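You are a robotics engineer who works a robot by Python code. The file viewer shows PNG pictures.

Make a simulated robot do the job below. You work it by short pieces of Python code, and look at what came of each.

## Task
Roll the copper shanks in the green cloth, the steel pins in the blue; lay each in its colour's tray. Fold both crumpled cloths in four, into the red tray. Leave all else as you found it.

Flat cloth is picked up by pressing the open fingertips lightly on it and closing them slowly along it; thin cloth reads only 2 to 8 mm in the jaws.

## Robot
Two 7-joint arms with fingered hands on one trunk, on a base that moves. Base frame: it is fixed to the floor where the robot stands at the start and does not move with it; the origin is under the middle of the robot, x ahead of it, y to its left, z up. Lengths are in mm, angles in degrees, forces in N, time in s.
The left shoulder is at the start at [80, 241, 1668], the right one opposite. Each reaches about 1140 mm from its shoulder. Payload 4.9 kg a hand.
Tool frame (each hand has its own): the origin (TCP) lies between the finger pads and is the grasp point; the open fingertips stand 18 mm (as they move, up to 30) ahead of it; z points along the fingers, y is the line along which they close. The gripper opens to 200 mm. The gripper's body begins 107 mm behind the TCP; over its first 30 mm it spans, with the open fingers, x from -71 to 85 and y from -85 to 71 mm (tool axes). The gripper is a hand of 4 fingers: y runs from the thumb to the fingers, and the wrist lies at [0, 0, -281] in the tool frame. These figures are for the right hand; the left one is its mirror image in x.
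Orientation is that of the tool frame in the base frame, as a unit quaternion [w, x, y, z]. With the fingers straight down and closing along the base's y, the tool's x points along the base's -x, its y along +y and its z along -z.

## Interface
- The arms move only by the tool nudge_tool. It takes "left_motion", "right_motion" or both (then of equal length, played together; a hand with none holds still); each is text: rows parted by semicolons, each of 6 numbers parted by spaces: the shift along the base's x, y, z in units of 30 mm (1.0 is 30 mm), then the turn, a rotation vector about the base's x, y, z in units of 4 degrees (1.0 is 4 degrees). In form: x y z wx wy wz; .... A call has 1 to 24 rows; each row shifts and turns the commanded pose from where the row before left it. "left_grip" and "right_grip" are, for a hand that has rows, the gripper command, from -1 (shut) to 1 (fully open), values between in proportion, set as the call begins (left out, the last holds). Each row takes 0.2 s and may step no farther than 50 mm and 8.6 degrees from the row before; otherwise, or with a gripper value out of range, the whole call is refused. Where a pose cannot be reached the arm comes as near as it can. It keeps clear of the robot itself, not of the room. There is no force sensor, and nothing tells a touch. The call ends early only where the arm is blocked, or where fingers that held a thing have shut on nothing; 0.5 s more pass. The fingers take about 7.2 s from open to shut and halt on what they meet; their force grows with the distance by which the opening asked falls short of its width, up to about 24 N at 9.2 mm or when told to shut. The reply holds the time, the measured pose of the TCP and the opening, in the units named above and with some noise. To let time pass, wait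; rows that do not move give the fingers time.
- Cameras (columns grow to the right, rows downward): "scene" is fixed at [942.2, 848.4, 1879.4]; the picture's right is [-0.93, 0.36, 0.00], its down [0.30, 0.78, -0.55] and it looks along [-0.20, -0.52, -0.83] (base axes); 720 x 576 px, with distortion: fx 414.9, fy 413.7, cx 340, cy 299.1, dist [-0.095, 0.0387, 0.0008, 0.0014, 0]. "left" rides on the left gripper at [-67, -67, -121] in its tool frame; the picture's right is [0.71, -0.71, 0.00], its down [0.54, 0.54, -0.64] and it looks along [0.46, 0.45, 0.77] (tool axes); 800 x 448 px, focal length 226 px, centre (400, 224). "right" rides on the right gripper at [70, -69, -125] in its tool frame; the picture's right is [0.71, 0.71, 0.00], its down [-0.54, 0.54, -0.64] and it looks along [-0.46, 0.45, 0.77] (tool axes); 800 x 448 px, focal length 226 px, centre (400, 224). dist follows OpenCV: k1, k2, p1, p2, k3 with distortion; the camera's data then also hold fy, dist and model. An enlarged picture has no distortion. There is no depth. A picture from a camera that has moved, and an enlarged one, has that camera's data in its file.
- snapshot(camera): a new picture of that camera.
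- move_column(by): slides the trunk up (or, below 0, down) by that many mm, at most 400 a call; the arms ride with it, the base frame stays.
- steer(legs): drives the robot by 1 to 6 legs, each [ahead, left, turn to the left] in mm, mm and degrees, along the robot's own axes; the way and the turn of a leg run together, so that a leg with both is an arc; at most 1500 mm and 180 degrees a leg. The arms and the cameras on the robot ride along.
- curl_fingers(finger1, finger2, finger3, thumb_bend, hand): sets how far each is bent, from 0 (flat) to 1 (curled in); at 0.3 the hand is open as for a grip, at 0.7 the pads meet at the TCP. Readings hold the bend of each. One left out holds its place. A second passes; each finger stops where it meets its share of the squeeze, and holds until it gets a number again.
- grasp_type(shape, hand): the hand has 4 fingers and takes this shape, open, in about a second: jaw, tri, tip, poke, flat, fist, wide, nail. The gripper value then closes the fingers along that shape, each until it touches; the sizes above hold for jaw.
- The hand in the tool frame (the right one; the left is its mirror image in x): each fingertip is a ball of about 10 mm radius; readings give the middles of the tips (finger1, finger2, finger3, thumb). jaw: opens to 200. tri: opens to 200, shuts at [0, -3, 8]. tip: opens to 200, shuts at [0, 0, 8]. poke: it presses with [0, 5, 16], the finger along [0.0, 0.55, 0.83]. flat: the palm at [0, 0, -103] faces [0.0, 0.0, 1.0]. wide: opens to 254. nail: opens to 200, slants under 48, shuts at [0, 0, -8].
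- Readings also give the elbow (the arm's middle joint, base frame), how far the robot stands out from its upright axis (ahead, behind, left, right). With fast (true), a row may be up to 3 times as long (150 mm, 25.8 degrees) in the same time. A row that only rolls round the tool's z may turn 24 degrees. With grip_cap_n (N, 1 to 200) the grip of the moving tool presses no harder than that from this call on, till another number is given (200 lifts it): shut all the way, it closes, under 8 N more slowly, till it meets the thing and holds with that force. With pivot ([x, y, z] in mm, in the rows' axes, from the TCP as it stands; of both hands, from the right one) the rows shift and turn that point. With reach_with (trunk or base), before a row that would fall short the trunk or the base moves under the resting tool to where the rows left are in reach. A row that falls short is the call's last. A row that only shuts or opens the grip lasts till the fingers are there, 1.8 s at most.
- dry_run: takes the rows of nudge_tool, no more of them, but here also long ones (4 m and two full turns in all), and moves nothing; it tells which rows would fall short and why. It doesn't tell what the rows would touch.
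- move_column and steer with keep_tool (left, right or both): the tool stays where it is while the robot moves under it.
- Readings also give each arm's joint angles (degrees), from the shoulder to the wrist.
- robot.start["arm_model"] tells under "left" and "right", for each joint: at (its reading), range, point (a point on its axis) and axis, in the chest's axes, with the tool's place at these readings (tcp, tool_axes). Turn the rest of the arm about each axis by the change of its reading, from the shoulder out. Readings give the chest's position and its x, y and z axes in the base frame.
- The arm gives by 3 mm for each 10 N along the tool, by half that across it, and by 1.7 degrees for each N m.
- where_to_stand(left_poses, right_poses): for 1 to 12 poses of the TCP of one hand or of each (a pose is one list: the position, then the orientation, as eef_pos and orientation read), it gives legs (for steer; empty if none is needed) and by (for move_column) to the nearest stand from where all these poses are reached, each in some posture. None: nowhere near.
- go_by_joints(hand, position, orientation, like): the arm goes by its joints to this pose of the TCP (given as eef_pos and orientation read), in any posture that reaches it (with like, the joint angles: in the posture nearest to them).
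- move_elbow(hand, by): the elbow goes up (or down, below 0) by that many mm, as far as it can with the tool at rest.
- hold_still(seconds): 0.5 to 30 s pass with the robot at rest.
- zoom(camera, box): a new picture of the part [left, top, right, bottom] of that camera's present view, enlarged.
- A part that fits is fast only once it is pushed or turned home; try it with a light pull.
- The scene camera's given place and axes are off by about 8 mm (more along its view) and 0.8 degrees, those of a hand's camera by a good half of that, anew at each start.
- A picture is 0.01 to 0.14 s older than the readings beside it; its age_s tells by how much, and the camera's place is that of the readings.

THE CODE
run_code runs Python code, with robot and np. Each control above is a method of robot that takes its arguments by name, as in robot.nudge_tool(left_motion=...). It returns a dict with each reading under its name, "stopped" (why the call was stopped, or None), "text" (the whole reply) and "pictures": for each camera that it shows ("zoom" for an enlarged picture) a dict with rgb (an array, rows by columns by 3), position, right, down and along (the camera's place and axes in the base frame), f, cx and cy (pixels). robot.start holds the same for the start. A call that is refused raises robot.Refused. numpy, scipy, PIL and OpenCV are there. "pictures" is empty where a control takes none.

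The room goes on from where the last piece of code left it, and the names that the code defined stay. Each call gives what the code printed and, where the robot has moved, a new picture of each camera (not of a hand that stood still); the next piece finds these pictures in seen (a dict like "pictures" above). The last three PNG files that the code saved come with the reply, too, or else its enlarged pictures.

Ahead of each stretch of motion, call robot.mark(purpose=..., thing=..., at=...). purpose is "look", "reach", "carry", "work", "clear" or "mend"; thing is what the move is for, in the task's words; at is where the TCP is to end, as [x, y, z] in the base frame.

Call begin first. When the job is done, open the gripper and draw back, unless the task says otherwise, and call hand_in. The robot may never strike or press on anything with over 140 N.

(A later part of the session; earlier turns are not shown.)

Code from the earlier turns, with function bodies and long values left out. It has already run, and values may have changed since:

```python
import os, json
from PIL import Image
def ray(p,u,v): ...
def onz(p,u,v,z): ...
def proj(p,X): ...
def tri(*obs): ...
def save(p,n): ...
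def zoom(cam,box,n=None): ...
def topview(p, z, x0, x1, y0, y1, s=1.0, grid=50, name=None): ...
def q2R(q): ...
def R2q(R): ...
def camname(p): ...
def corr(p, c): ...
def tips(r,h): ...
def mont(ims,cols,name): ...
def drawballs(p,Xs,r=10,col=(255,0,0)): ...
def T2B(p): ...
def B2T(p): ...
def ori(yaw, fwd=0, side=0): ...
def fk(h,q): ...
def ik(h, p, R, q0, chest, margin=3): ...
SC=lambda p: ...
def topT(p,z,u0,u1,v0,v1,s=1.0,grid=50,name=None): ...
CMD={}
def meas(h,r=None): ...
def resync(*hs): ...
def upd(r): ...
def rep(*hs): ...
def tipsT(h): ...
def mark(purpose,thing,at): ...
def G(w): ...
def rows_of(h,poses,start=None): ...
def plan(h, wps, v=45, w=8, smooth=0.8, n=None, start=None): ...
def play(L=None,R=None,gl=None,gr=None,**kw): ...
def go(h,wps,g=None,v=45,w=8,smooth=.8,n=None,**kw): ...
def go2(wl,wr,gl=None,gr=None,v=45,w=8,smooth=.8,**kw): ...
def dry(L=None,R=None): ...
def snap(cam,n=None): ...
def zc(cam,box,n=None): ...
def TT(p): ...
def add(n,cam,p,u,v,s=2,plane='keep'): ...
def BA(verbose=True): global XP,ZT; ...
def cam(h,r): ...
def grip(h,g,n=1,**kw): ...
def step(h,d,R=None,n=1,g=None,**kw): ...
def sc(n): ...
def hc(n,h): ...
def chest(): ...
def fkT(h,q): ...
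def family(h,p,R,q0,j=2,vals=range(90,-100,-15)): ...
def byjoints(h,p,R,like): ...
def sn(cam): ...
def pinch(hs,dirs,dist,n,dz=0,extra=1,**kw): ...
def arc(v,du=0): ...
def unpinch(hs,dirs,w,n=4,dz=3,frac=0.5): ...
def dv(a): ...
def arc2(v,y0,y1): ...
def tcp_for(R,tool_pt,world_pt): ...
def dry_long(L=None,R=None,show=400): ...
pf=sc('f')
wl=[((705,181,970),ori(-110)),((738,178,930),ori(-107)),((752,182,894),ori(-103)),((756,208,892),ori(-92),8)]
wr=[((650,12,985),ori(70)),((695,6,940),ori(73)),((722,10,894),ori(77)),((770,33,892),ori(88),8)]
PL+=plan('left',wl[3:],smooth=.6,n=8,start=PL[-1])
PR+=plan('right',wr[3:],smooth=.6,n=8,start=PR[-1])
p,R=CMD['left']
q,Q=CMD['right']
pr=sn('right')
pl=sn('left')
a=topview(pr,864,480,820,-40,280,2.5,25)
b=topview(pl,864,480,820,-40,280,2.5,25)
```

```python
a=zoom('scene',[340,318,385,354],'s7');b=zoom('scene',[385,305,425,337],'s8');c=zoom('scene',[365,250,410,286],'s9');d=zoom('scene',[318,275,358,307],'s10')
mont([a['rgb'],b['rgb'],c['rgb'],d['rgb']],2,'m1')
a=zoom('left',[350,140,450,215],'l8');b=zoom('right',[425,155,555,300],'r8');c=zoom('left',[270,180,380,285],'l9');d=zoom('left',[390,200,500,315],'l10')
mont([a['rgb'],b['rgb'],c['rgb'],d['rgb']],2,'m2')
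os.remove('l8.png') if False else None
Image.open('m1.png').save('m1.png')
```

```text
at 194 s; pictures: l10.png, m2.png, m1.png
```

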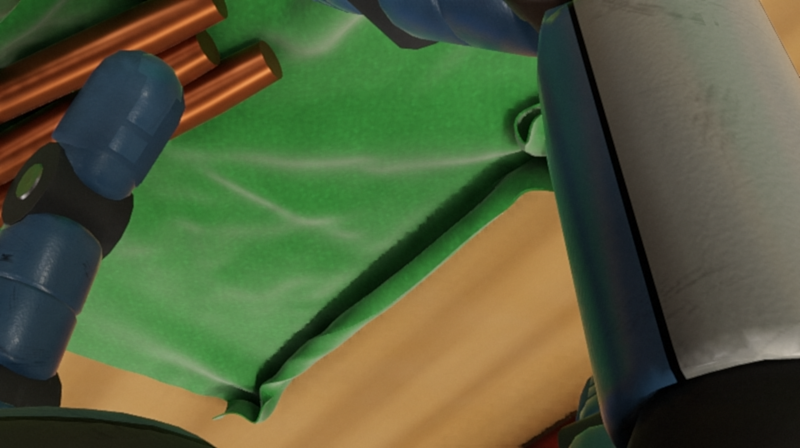

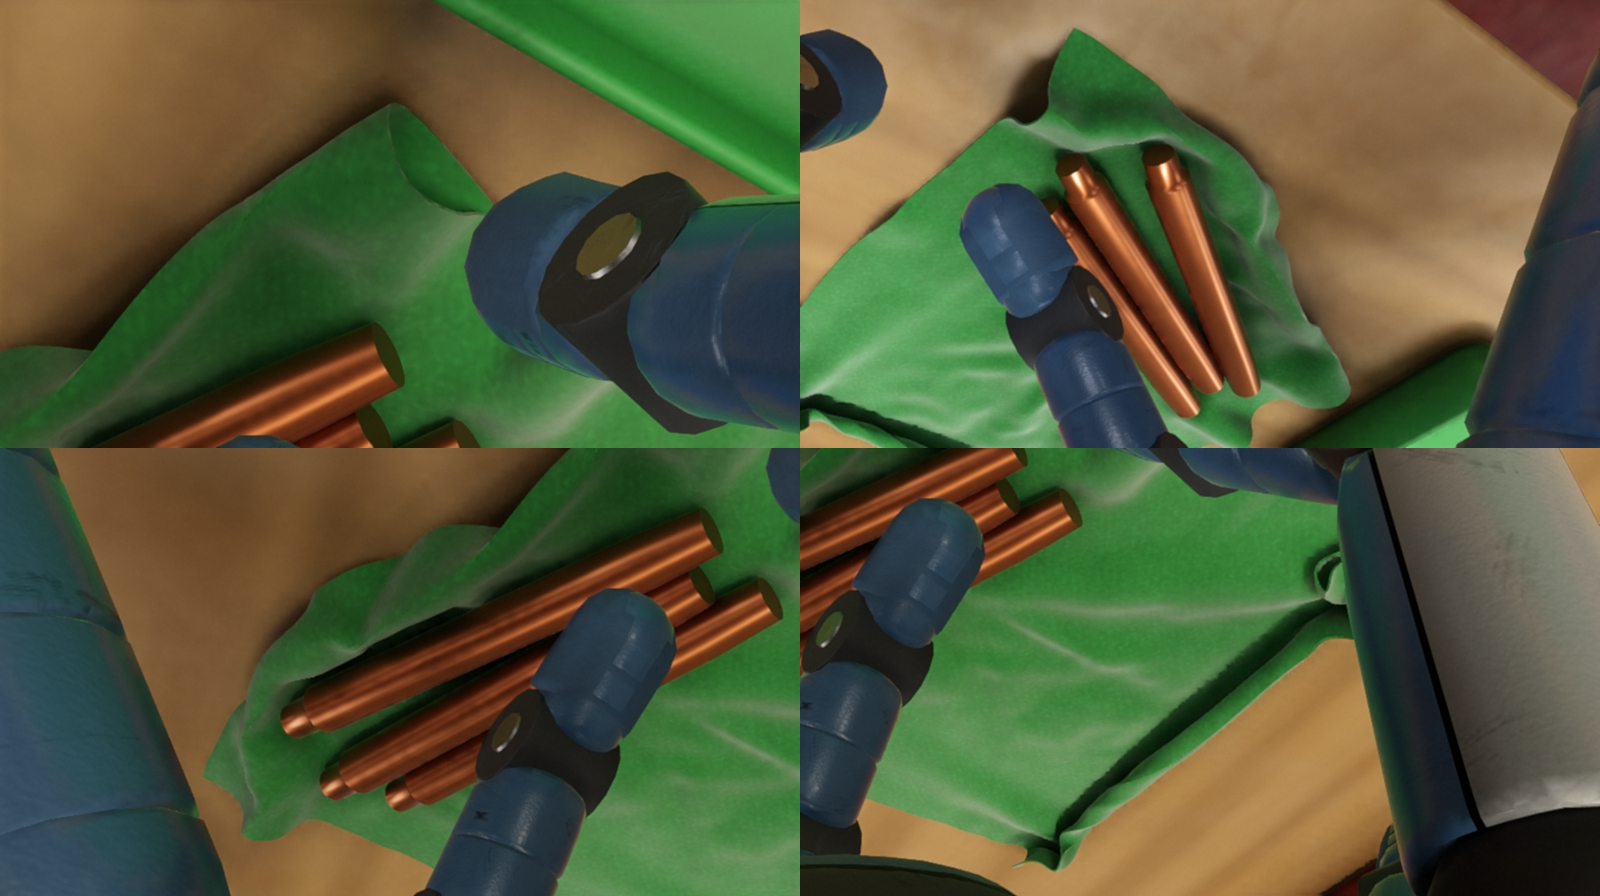

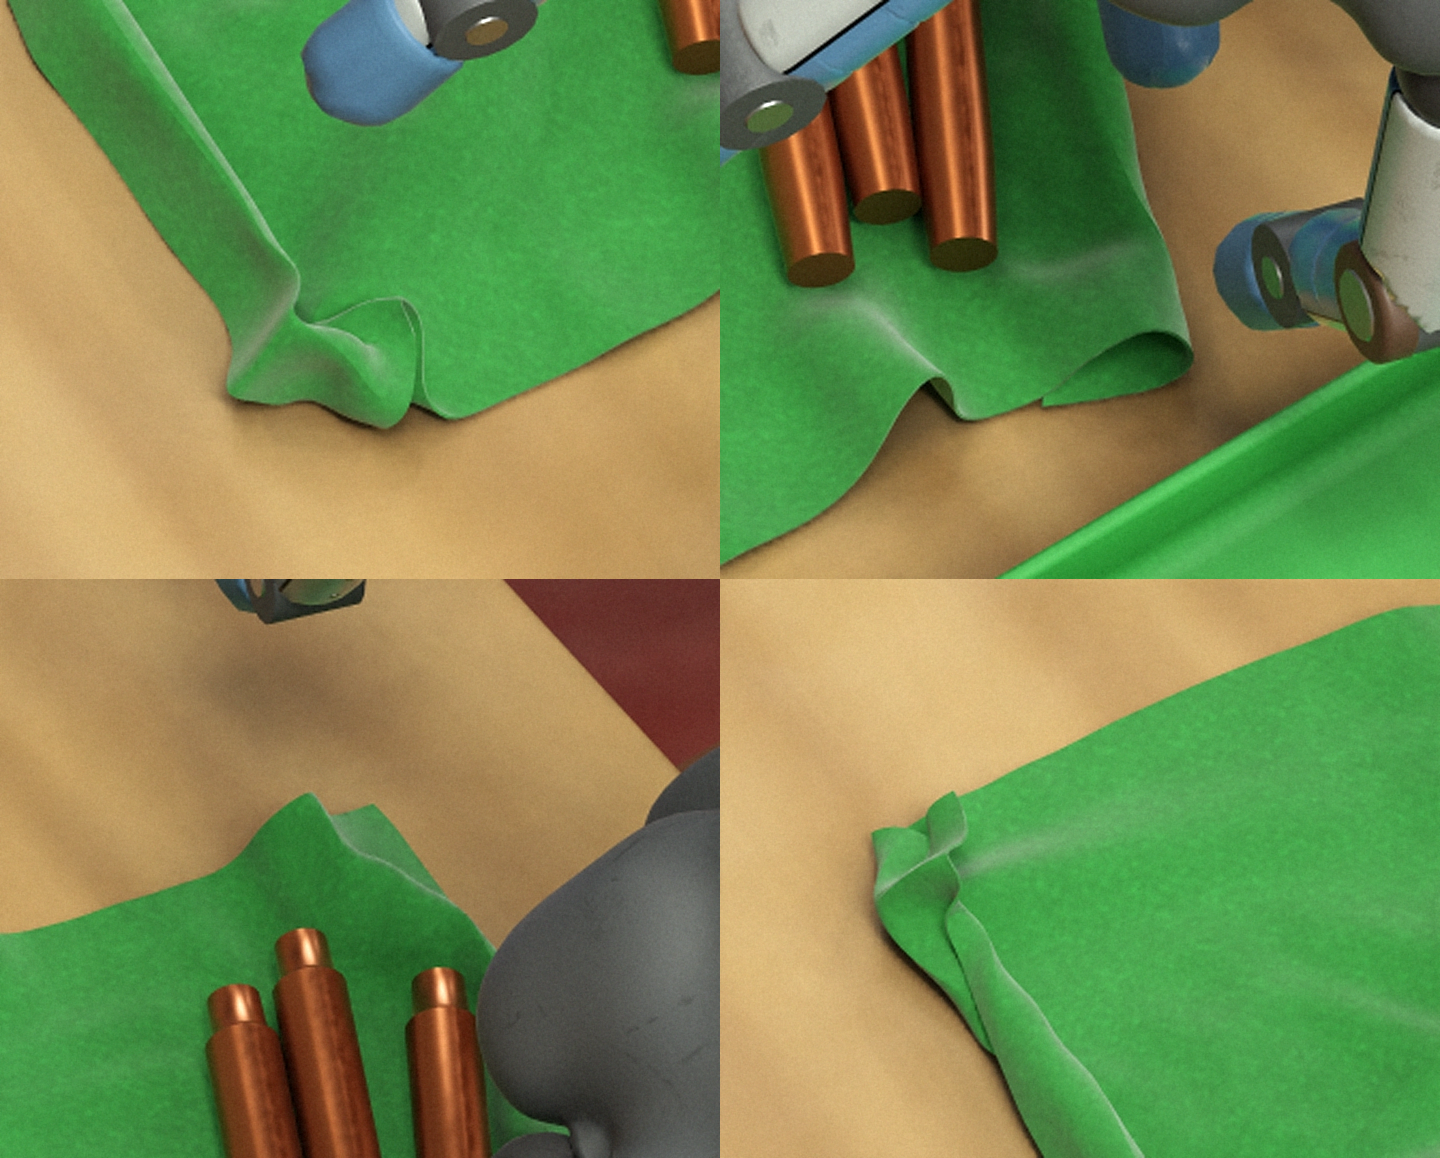

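```python
Rl=ori(-106)
c=np.array([612.5,217,0])
go('left',[(c+(0,2,910),Rl),(c+(0,0,890),None,14),(c+(0,0,878.8),None,7)],v=25,smooth=.5);rep('left')
pinch(['left'],[dv(-106)],6,6,dz=1.5);rep('left')
zoom('left',[310,150,490,251],'l8')
p,R=CMD['left']
go('left',[(p+(-4,0,5),None,6),(np.array([553,218,886]),ori(-93),9)],smooth=.5);rep('left')
zoom('scene',[300,220,460,348],'s6')
pr=sn('right');pl=sn('left')
a=topview(pr,866,480,820,-40,280,2.5,25);b=topview(sc('s6'),866,480,820,-40,280,2.5,25)
mont([a,b],2,'t')
```

```text
left p [612.7 215.9 880.2] err [ 0.2 -1.1  1.4] rot err [ 0.   0.  -0.1] w 31.6 tip q [52, 68, -121, 109, 57, -70, -37]
   tips [[-146.3, -0.1, -12.9], [-0.7, 26.4, 8.0], [146.2, 0.0, -12.8], [0.0, -25.7, 8.2]] bend [0.0, 0.64, 0.0, 0.64]
left p [611.1 210.2 881.8] err [ 0.2 -1.   1.5] rot err [-0.2  0.1 -0.1] w 0.0 tip q [51, 68, -121, 109, 57, -71, -36]
   tips [[-141.8, 0.1, -10.1], [-0.5, 8.8, 10.4], [141.5, 0.7, -8.9], [0.2, -10.3, 10.6]] bend [0.0, 0.69, 0.0, 0.7]
left p [553.1 216.9 885.8] err [ 0.1 -1.1 -0.2] rot err [-0.3  0.  -0.3] w 0.0 tip q [58, 65, -124, 117, 51, -75, -21]
   tips [[-127.4, 0.3, 0.7], [0.2, 8.4, 10.4], [116.1, 0.0, 6.0], [0.2, -10.3, 10.6]] bend [0.17, 0.69, 0.26, 0.7]
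at 201 s; pictures: scene, left, l8.png, s6.png, t.png
```

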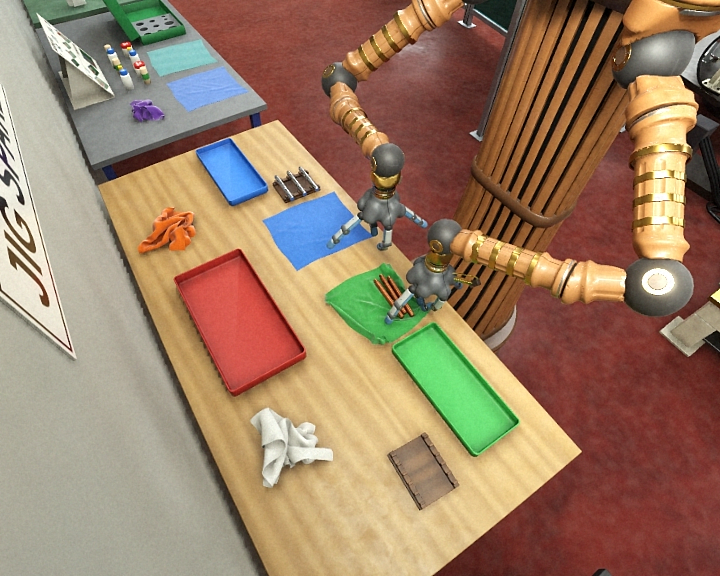

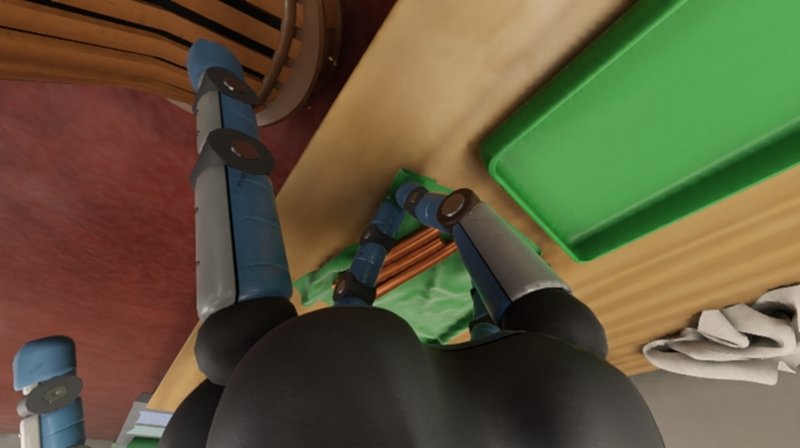

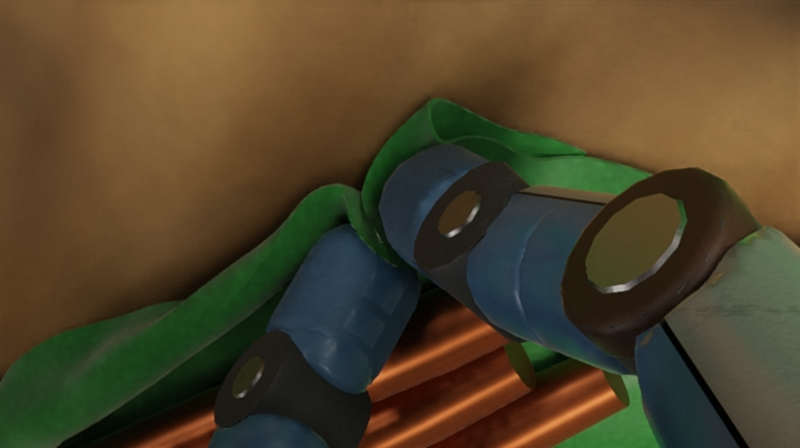

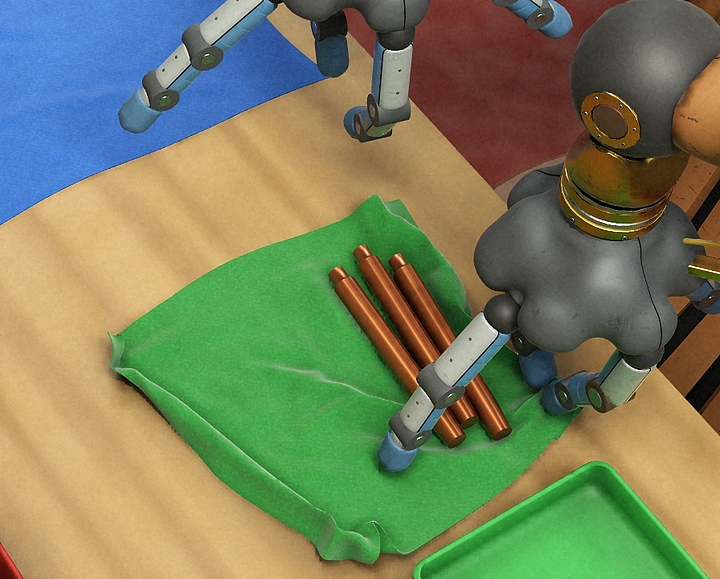

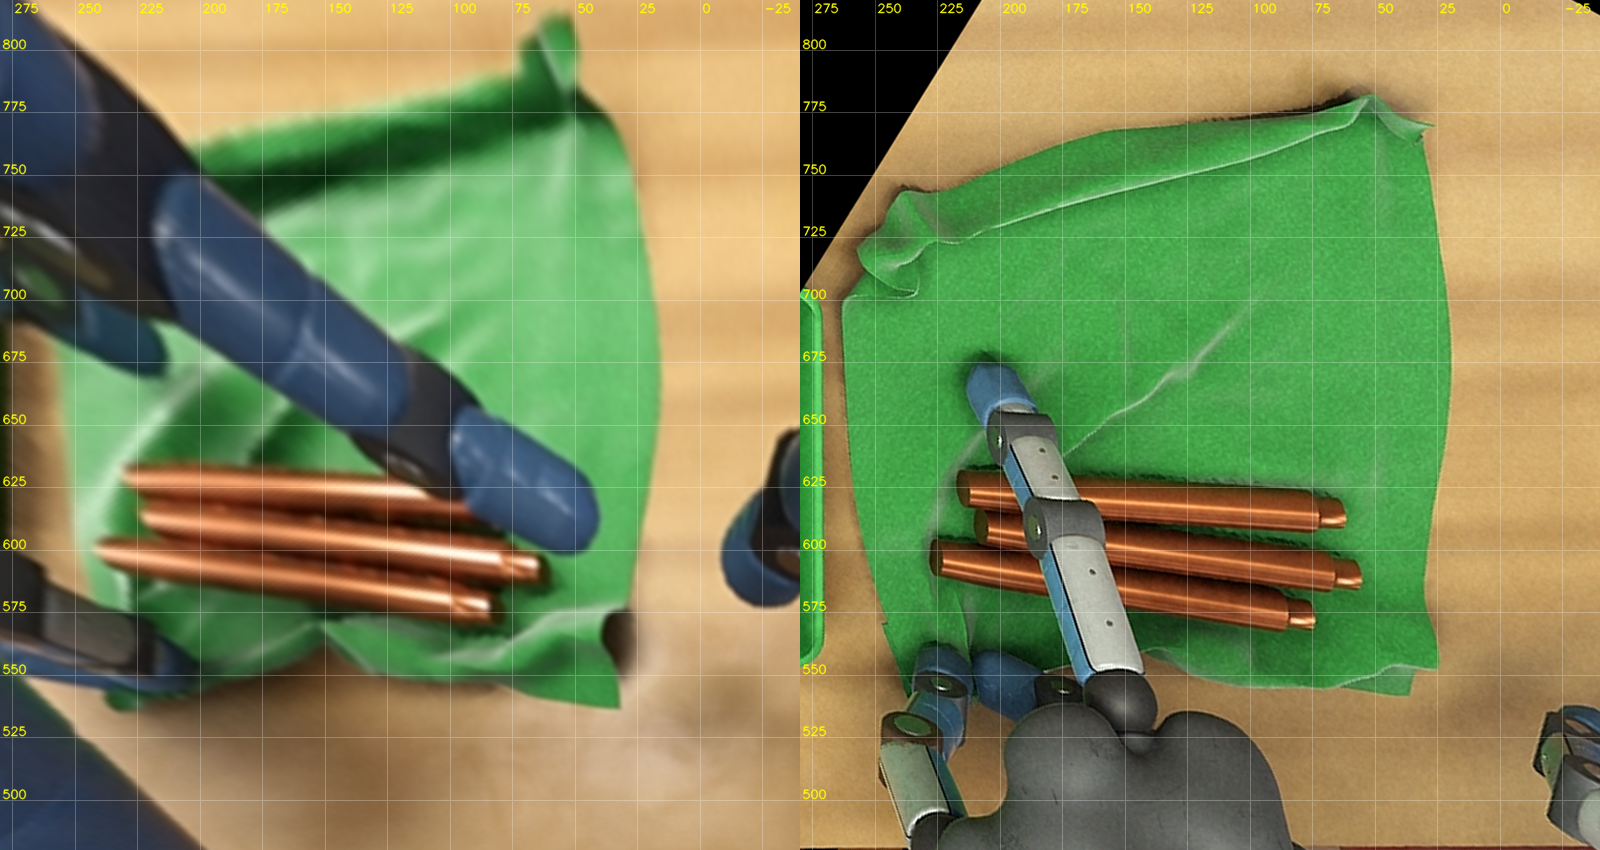

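```python
c=np.array([549.5,64,0])
go2([((555,227,895),ori(-108))],[(c+(0,-10,915),ori(82)),(c+(0,0,892),None,14),(c+(0,0,878.8),None,7)],v=25,smooth=.5);rep()
zoom('right',[310,150,490,251],'r9')
pinch(['right'],[dv(82)],0,6,dz=1.5);rep('right')
zoom('right',[310,140,510,260],'r8');zoom('scene',[300,220,460,348],'s6')
```

```text
left p [554.7 226.6 894.7] err [-0.3 -0.4 -0.3] rot err [-0.3  0.2 -0.2] w 0.0 tip q [56, 70, -125, 118, 54, -72, -34]
   tips [[-127.4, 0.3, 0.7], [1.6, 6.9, 9.9], [116.1, 0.0, 6.0], [0.2, -10.3, 10.6]] bend [0.17, 0.69, 0.26, 0.7]
right p [549.1  64.  879.6] err [-0.4  0.   0.8] rot err [ 0.1 -0.4 -0.1] w 33.2 tip q [30, 47, -106, 105, 44, -89, 0]
   tips [[145.6, 0.3, -13.7], [0.0, 24.4, 7.8], [-145.2, 0.1, -12.4], [0.7, -26.3, 9.1]] bend [0.0, 0.64, 0.0, 0.63]
right p [549.1  64.3 879.8] err [-0.4  0.3 -0.5] rot err [-0.1 -0.5 -0.1] w 0.0 tip q [30, 47, -106, 105, 44, -89, 0]
   tips [[116.1, -0.1, 6.2], [-0.7, 12.4, 7.2], [-116.0, 0.6, 5.7], [-0.3, -4.5, 7.9]] bend [0.26, 0.7, 0.26, 0.7]
at 209 s; pictures: scene, right, left, r9.png, r8.png, s6.png
```

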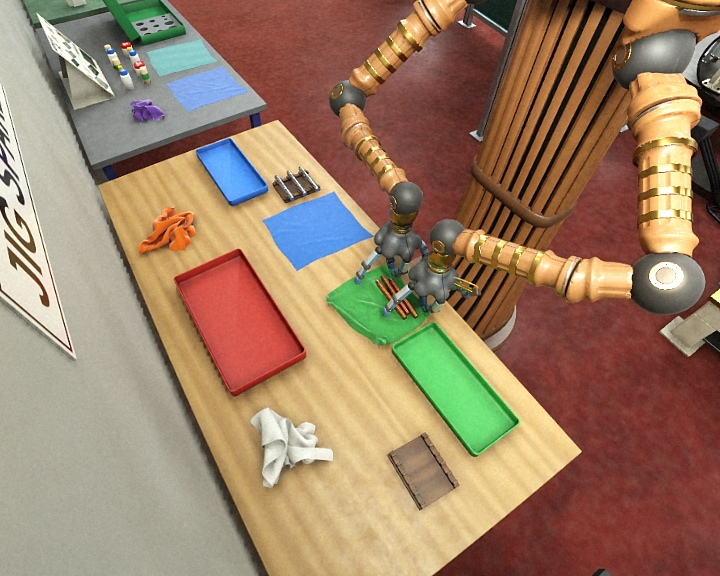

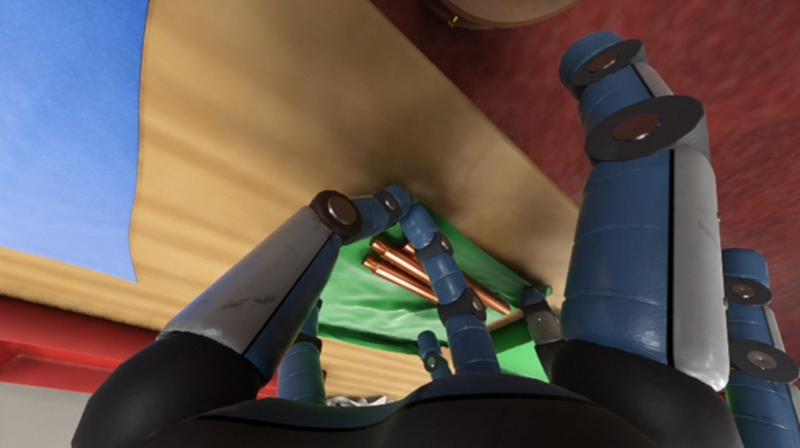

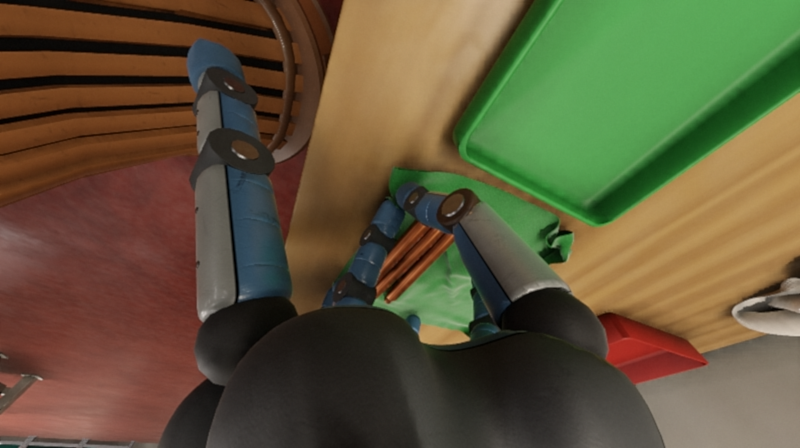

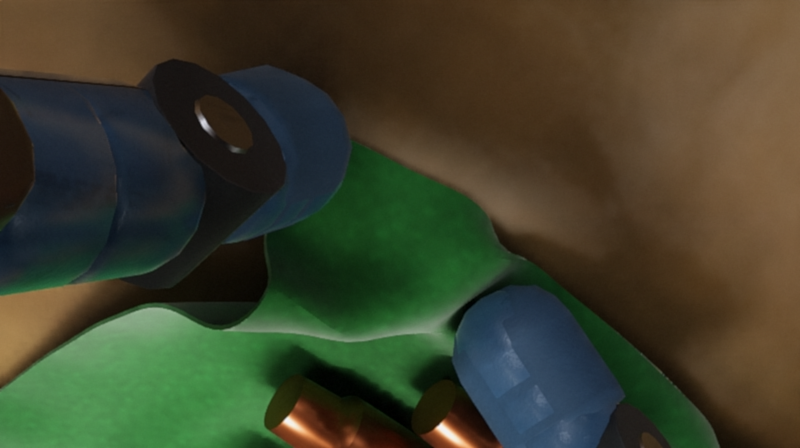

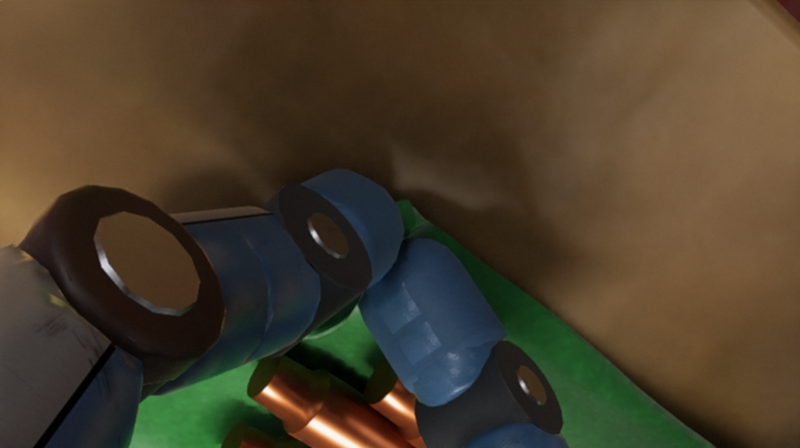

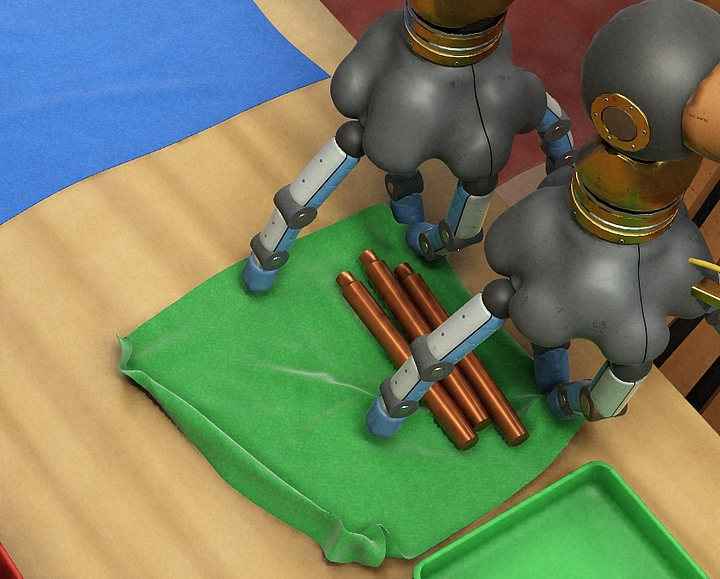

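```python
mark('work','green cloth near edge',(646,224,897))
wl=[((562,227,905),None),((577,226,915),None),((600,225,917),None),((625,224,908),ori(-102)),((646,224,897),ori(-100))]
wr=[((552,63,897),None),((568,62,913),None),((597,61,918),None),((630,60,910),ori(85)),((655,60,897),ori(86))]
go2(wl,wr,v=10,smooth=.6);rep()
zoom('scene',[300,220,460,348],'s6')
pr=sn('right');pl=sn('left')
a=topview(pr,874,540,820,-40,280,2.5,25);b=topview(pl,874,540,820,-40,280,2.5,25)
mont([a,b],2,'t')
```

```text
left p [645.6 223.  897.1] err [-0.4 -1.   0.1] rot err [-0.2  0.  -0.2] w 0.0 tip q [51, 69, -118, 106, 61, -71, -35]
   tips [[-127.4, 0.3, 0.7], [0.2, 8.0, 10.1], [116.1, 0.0, 6.0], [0.2, -10.3, 10.6]] bend [0.17, 0.69, 0.26, 0.7]
right p [654.2  60.4 896.9] err [-0.8  0.4 -0.1] rot err [-0.1  0.1 -0.1] w 0.0 tip q [24, 52, -97, 93, 52, -86, -13]
   tips [[115.8, 0.1, 5.9], [0.4, 11.1, 7.4], [-116.0, 0.6, 5.7], [-0.8, -6.5, 8.2]] bend [0.26, 0.7, 0.26, 0.7]
at 213 s; pictures: scene, right, left, s6.png, t.png
```

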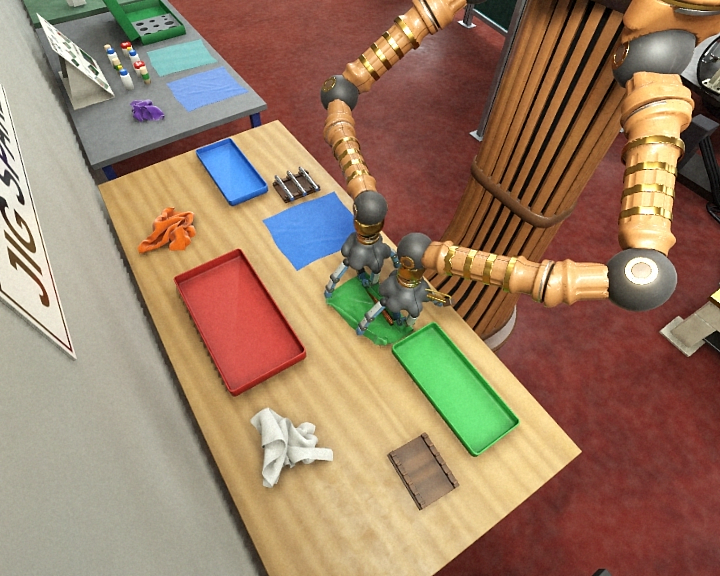

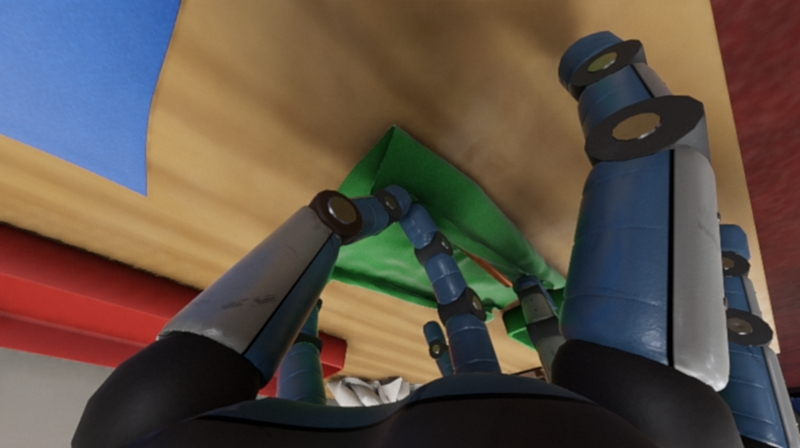

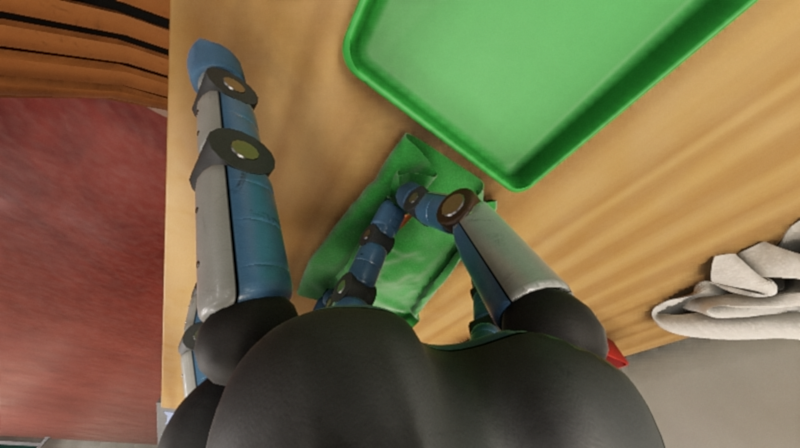

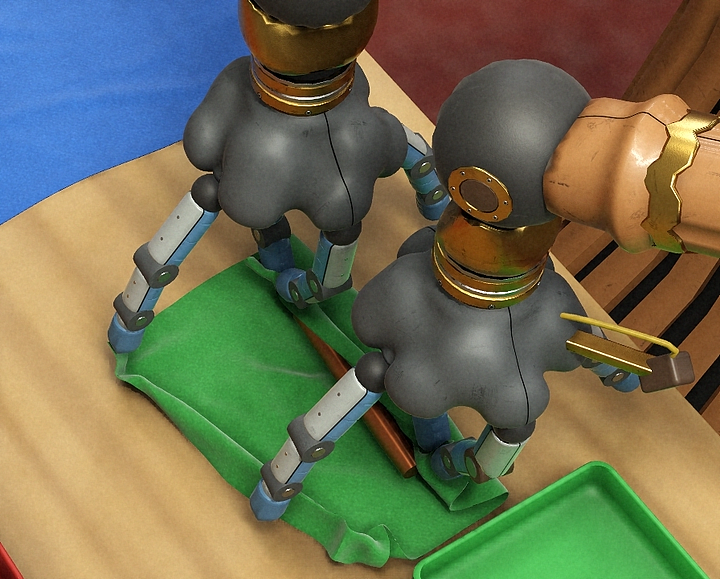

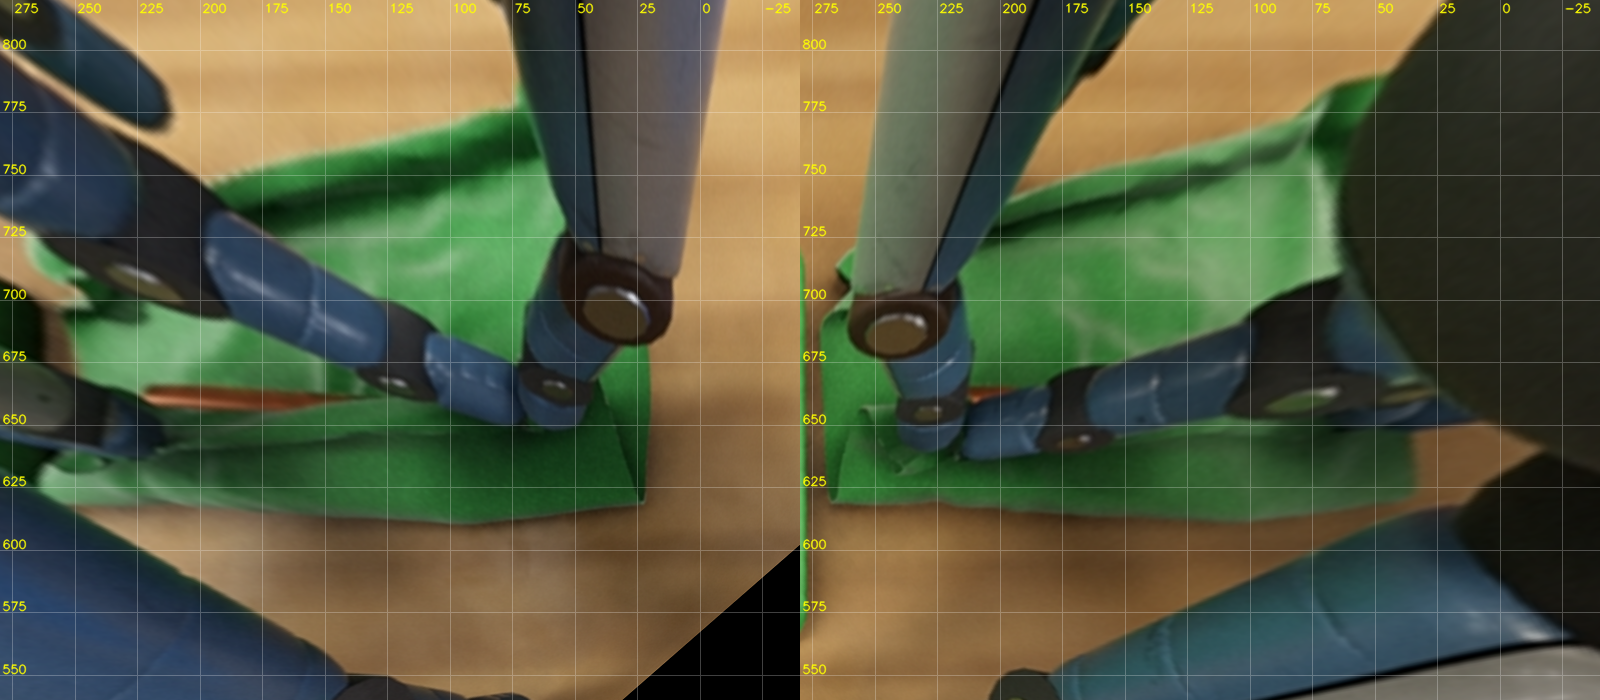

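```python
mark('mend','green cloth',(745,215,1040))
wl=[((660,221,950),ori(-96)),((712,215,1000),ori(-92))]
wr=[((668,57,952),ori(88)),((728,51,1012),ori(88))]
go2(wl,wr,v=9,smooth=.6);rep()
zoom('scene',[300,220,460,348],'s6');zoom('right',[330,100,610,330],'r8');zoom('left',[230,100,520,330],'l8')
```

```text
left p [712.6 214.  999.4] err [ 0.6 -1.  -0.6] rot err [-0.5  0.1 -0.5] w 0.0 tip q [47, 74, -106, 104, 70, -78, -31]
   tips [[-127.4, 0.3, 0.7], [0.2, 8.0, 10.1], [116.1, 0.0, 6.0], [0.2, -10.3, 10.6]] bend [0.17, 0.69, 0.26, 0.7]
right p [ 727.8   50.6 1011.6] err [-0.2 -0.4 -0.4] rot err [-0.  -0.1  0.3] w 0.0 tip q [22, 61, -88, 92, 61, -92, -19]
   tips [[115.8, 0.1, 5.9], [0.4, 11.1, 7.4], [-116.0, 0.6, 5.7], [-0.8, -6.5, 8.2]] bend [0.26, 0.7, 0.26, 0.7]
at 218 s; pictures: scene, right, left, s6.png, r8.png, l8.png
```

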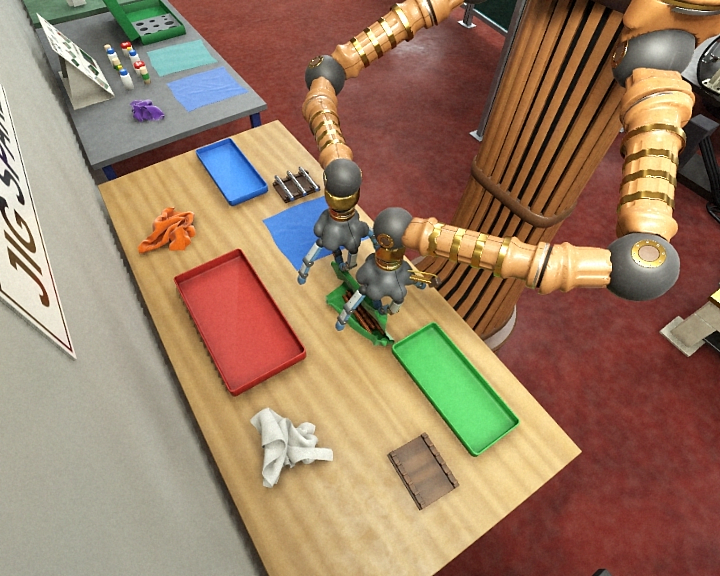

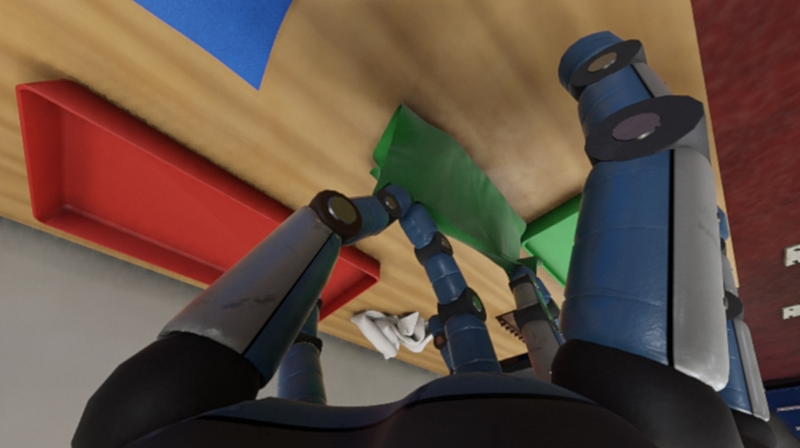

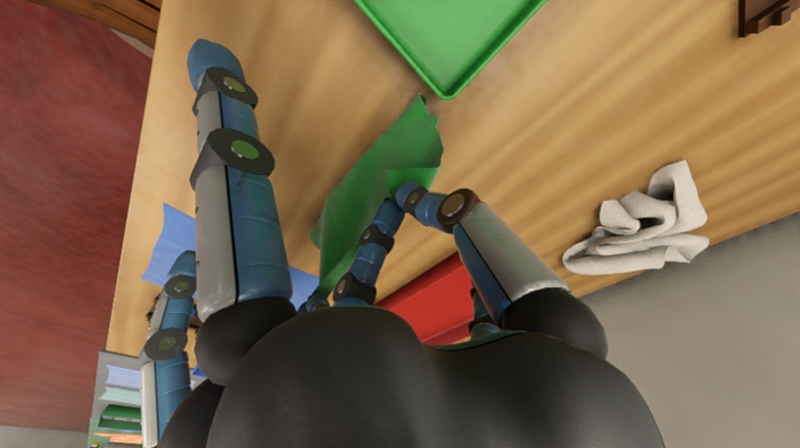

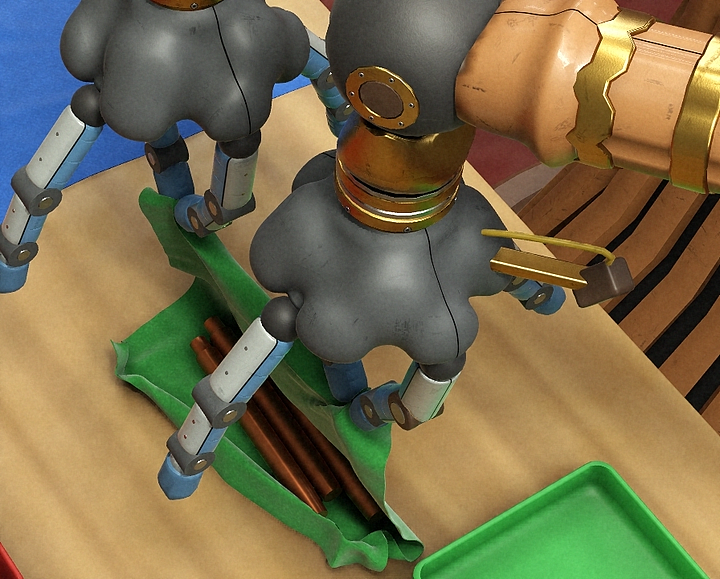

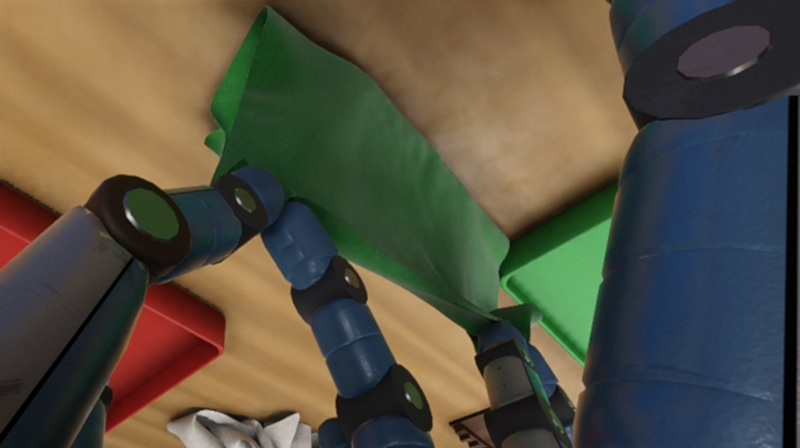

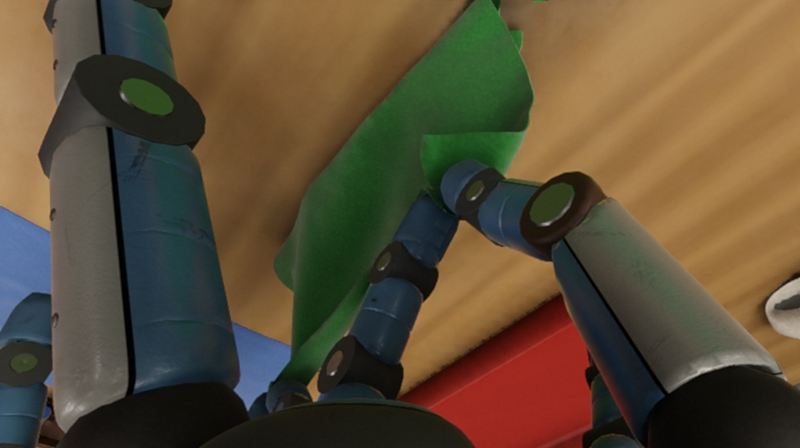

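```python
wl=[((750,209,1043),ori(-91))]
wr=[((765,45,1052),ori(89))]
go2(wl,wr,v=6,smooth=.6);rep()
zoom('scene',[300,240,430,364],'s6')
```

```text
left p [ 750.   208.5 1042.1] err [ 0.  -0.5 -0.9] rot err [-0.3  0.3 -0.5] w 0.0 tip q [44, 77, -102, 100, 75, -81, -33]
   tips [[-127.4, 0.3, 0.7], [0.2, 8.0, 10.1], [116.1, 0.0, 6.0], [0.2, -10.3, 10.6]] bend [0.17, 0.69, 0.26, 0.7]
right p [ 764.8   45.3 1051.4] err [-0.2  0.3 -0.6] rot err [ 0.   0.  -0.1] w 0.0 tip q [20, 65, -84, 88, 64, -94, -23]
   tips [[115.8, 0.1, 5.9], [0.4, 11.1, 7.4], [-116.0, 0.6, 5.7], [-0.8, -6.5, 8.2]] bend [0.26, 0.7, 0.26, 0.7]
at 225 s; pictures: scene, right, left, s6.png
```

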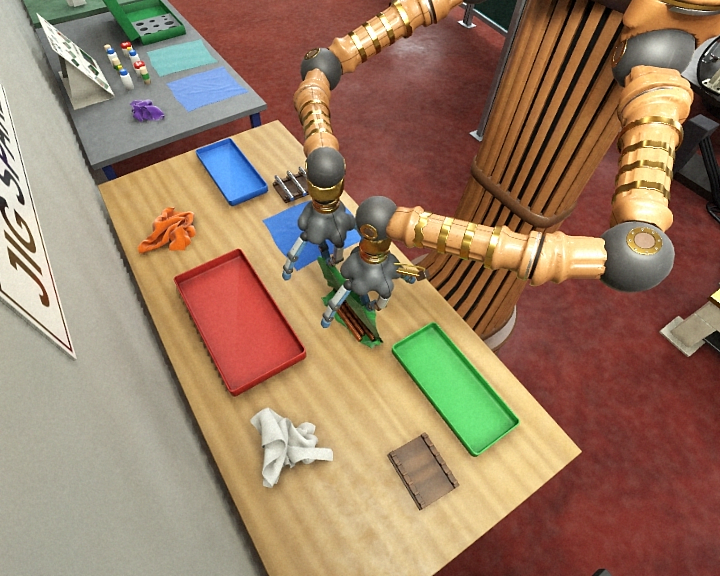

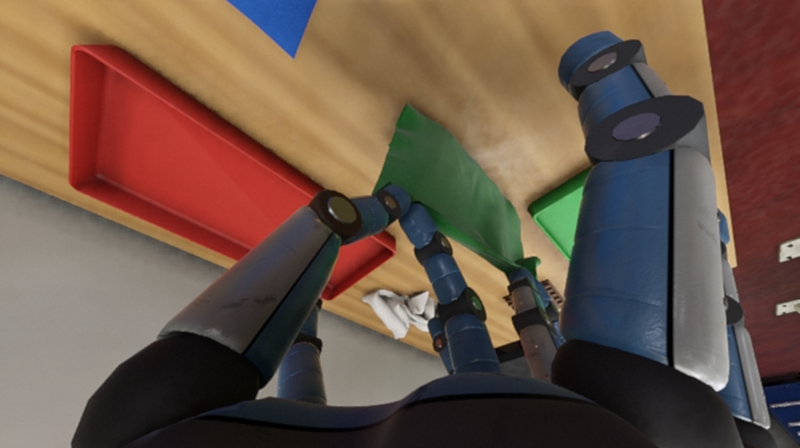

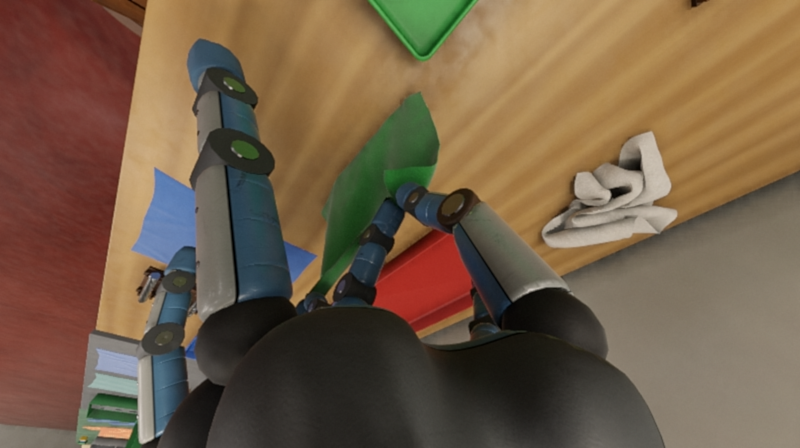

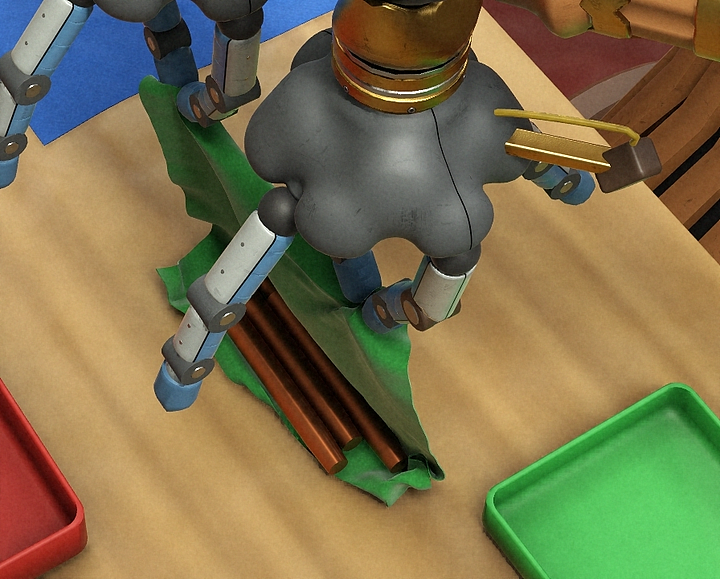

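```python
wl=[((778,206,1082),ori(-91)),((778,206,1110),None)]
wr=[((790,42,1092),ori(89)),((786,42,1120),None)]
go2(wl,wr,v=5.5,smooth=.6);rep()
zoom('scene',[290,240,420,364],'s6')
```

```text
left p [ 777.4  205.8 1109.4] err [-0.6 -0.2 -0.6] rot err [-0.2  0.3 -0.5] w 0.0 tip q [42, 81, -96, 98, 80, -85, -34]
   tips [[-127.4, 0.3, 0.7], [0.2, 8.0, 10.1], [116.1, 0.0, 6.0], [0.2, -10.3, 10.6]] bend [0.17, 0.69, 0.26, 0.7]
right p [ 786.1   42.5 1119. ] err [ 0.1  0.5 -1. ] rot err [ 0.   0.  -0.1] w 0.0 tip q [19, 70, -80, 88, 68, -98, -23]
   tips [[115.8, 0.1, 5.9], [0.4, 11.1, 7.4], [-116.0, 0.6, 5.7], [-0.8, -6.5, 8.2]] bend [0.26, 0.7, 0.26, 0.7]
at 233 s; pictures: scene, right, left, s6.png
```

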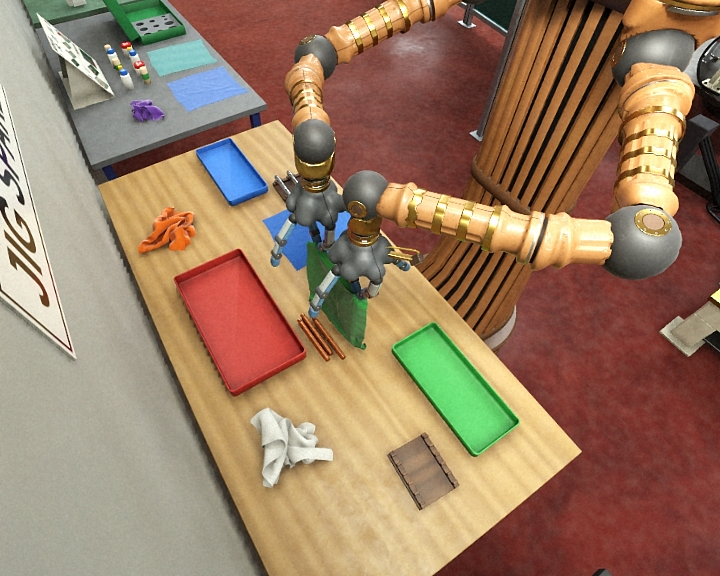

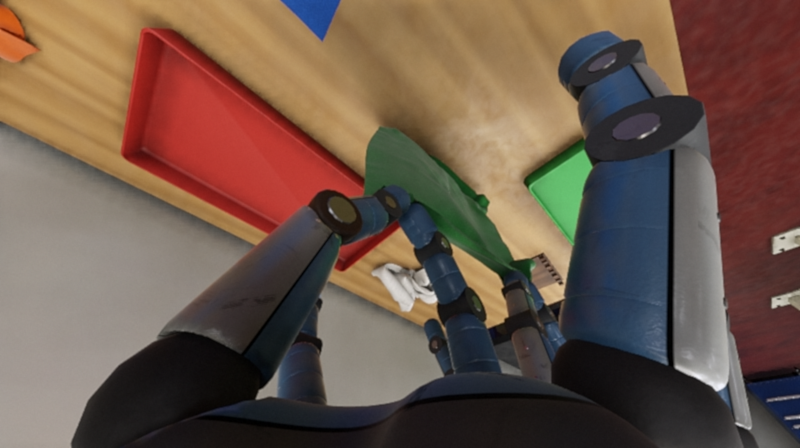

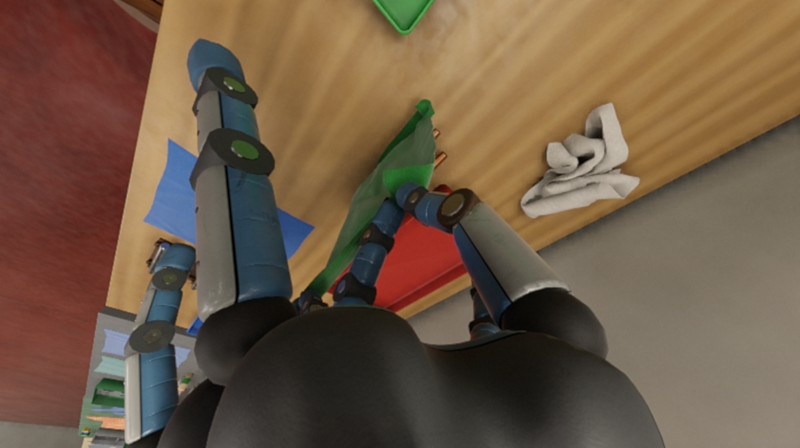

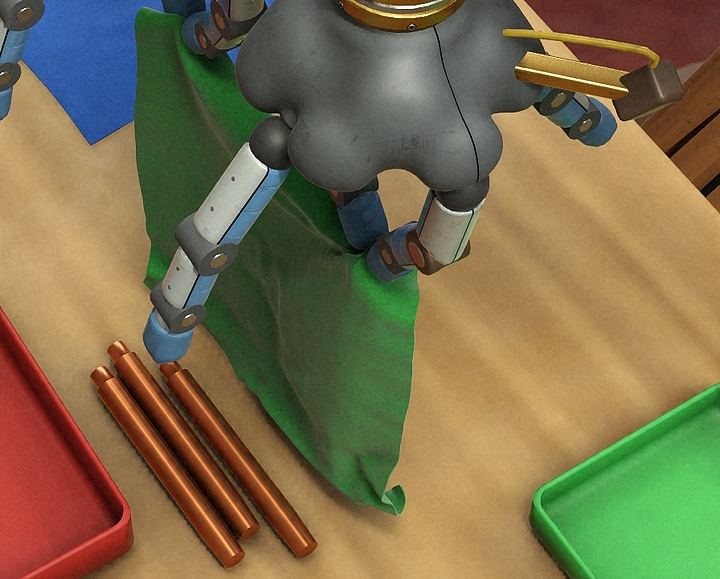

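```python
ps_=sc('s6');print([onz(ps_,*uv,868).round(1) for uv in [(99,374),(232,560),(117,347),(249,532),(168,366),(305,550)]])
go2([((765,208,1160),None)],[((769,42,1160),None)],v=20,smooth=.6);rep()
zoom('scene',[290,220,430,364],'s6');zoom('left',[300,90,480,290],'l8');zoom('right',[340,110,540,300],'r8')
```

```text
[array([877. ,  69.6, 868. ]), array([871.9, 217.5, 868. ]), array([858.5,  58.6, 868. ]), array([854.6, 207.5, 868. ]), array([838.8,  86.7, 868. ]), array([833.3, 234.1, 868. ])]
left p [ 765.   207.4 1160. ] err [ 0.  -0.6  0. ] rot err [-0.3  0.3 -0.5] w 0.0 tip q [43, 85, -94, 102, 84, -87, -32]
   tips [[-127.4, 0.3, 0.7], [-0.1, 9.2, 10.2], [116.1, 0.0, 6.0], [0.2, -10.3, 10.6]] bend [0.17, 0.69, 0.26, 0.7]
right p [ 768.4   41.9 1159.3] err [-0.6 -0.1 -0.7] rot err [ 0.   0.  -0.1] w 0.0 tip q [20, 72, -79, 92, 72, -101, -20]
   tips [[115.8, 0.1, 5.9], [0.4, 11.1, 7.4], [-116.0, 0.6, 5.7], [-0.8, -6.5, 8.2]] bend [0.26, 0.7, 0.26, 0.7]
at 240 s; pictures: scene, right, left, s6.png, l8.png, r8.png
```

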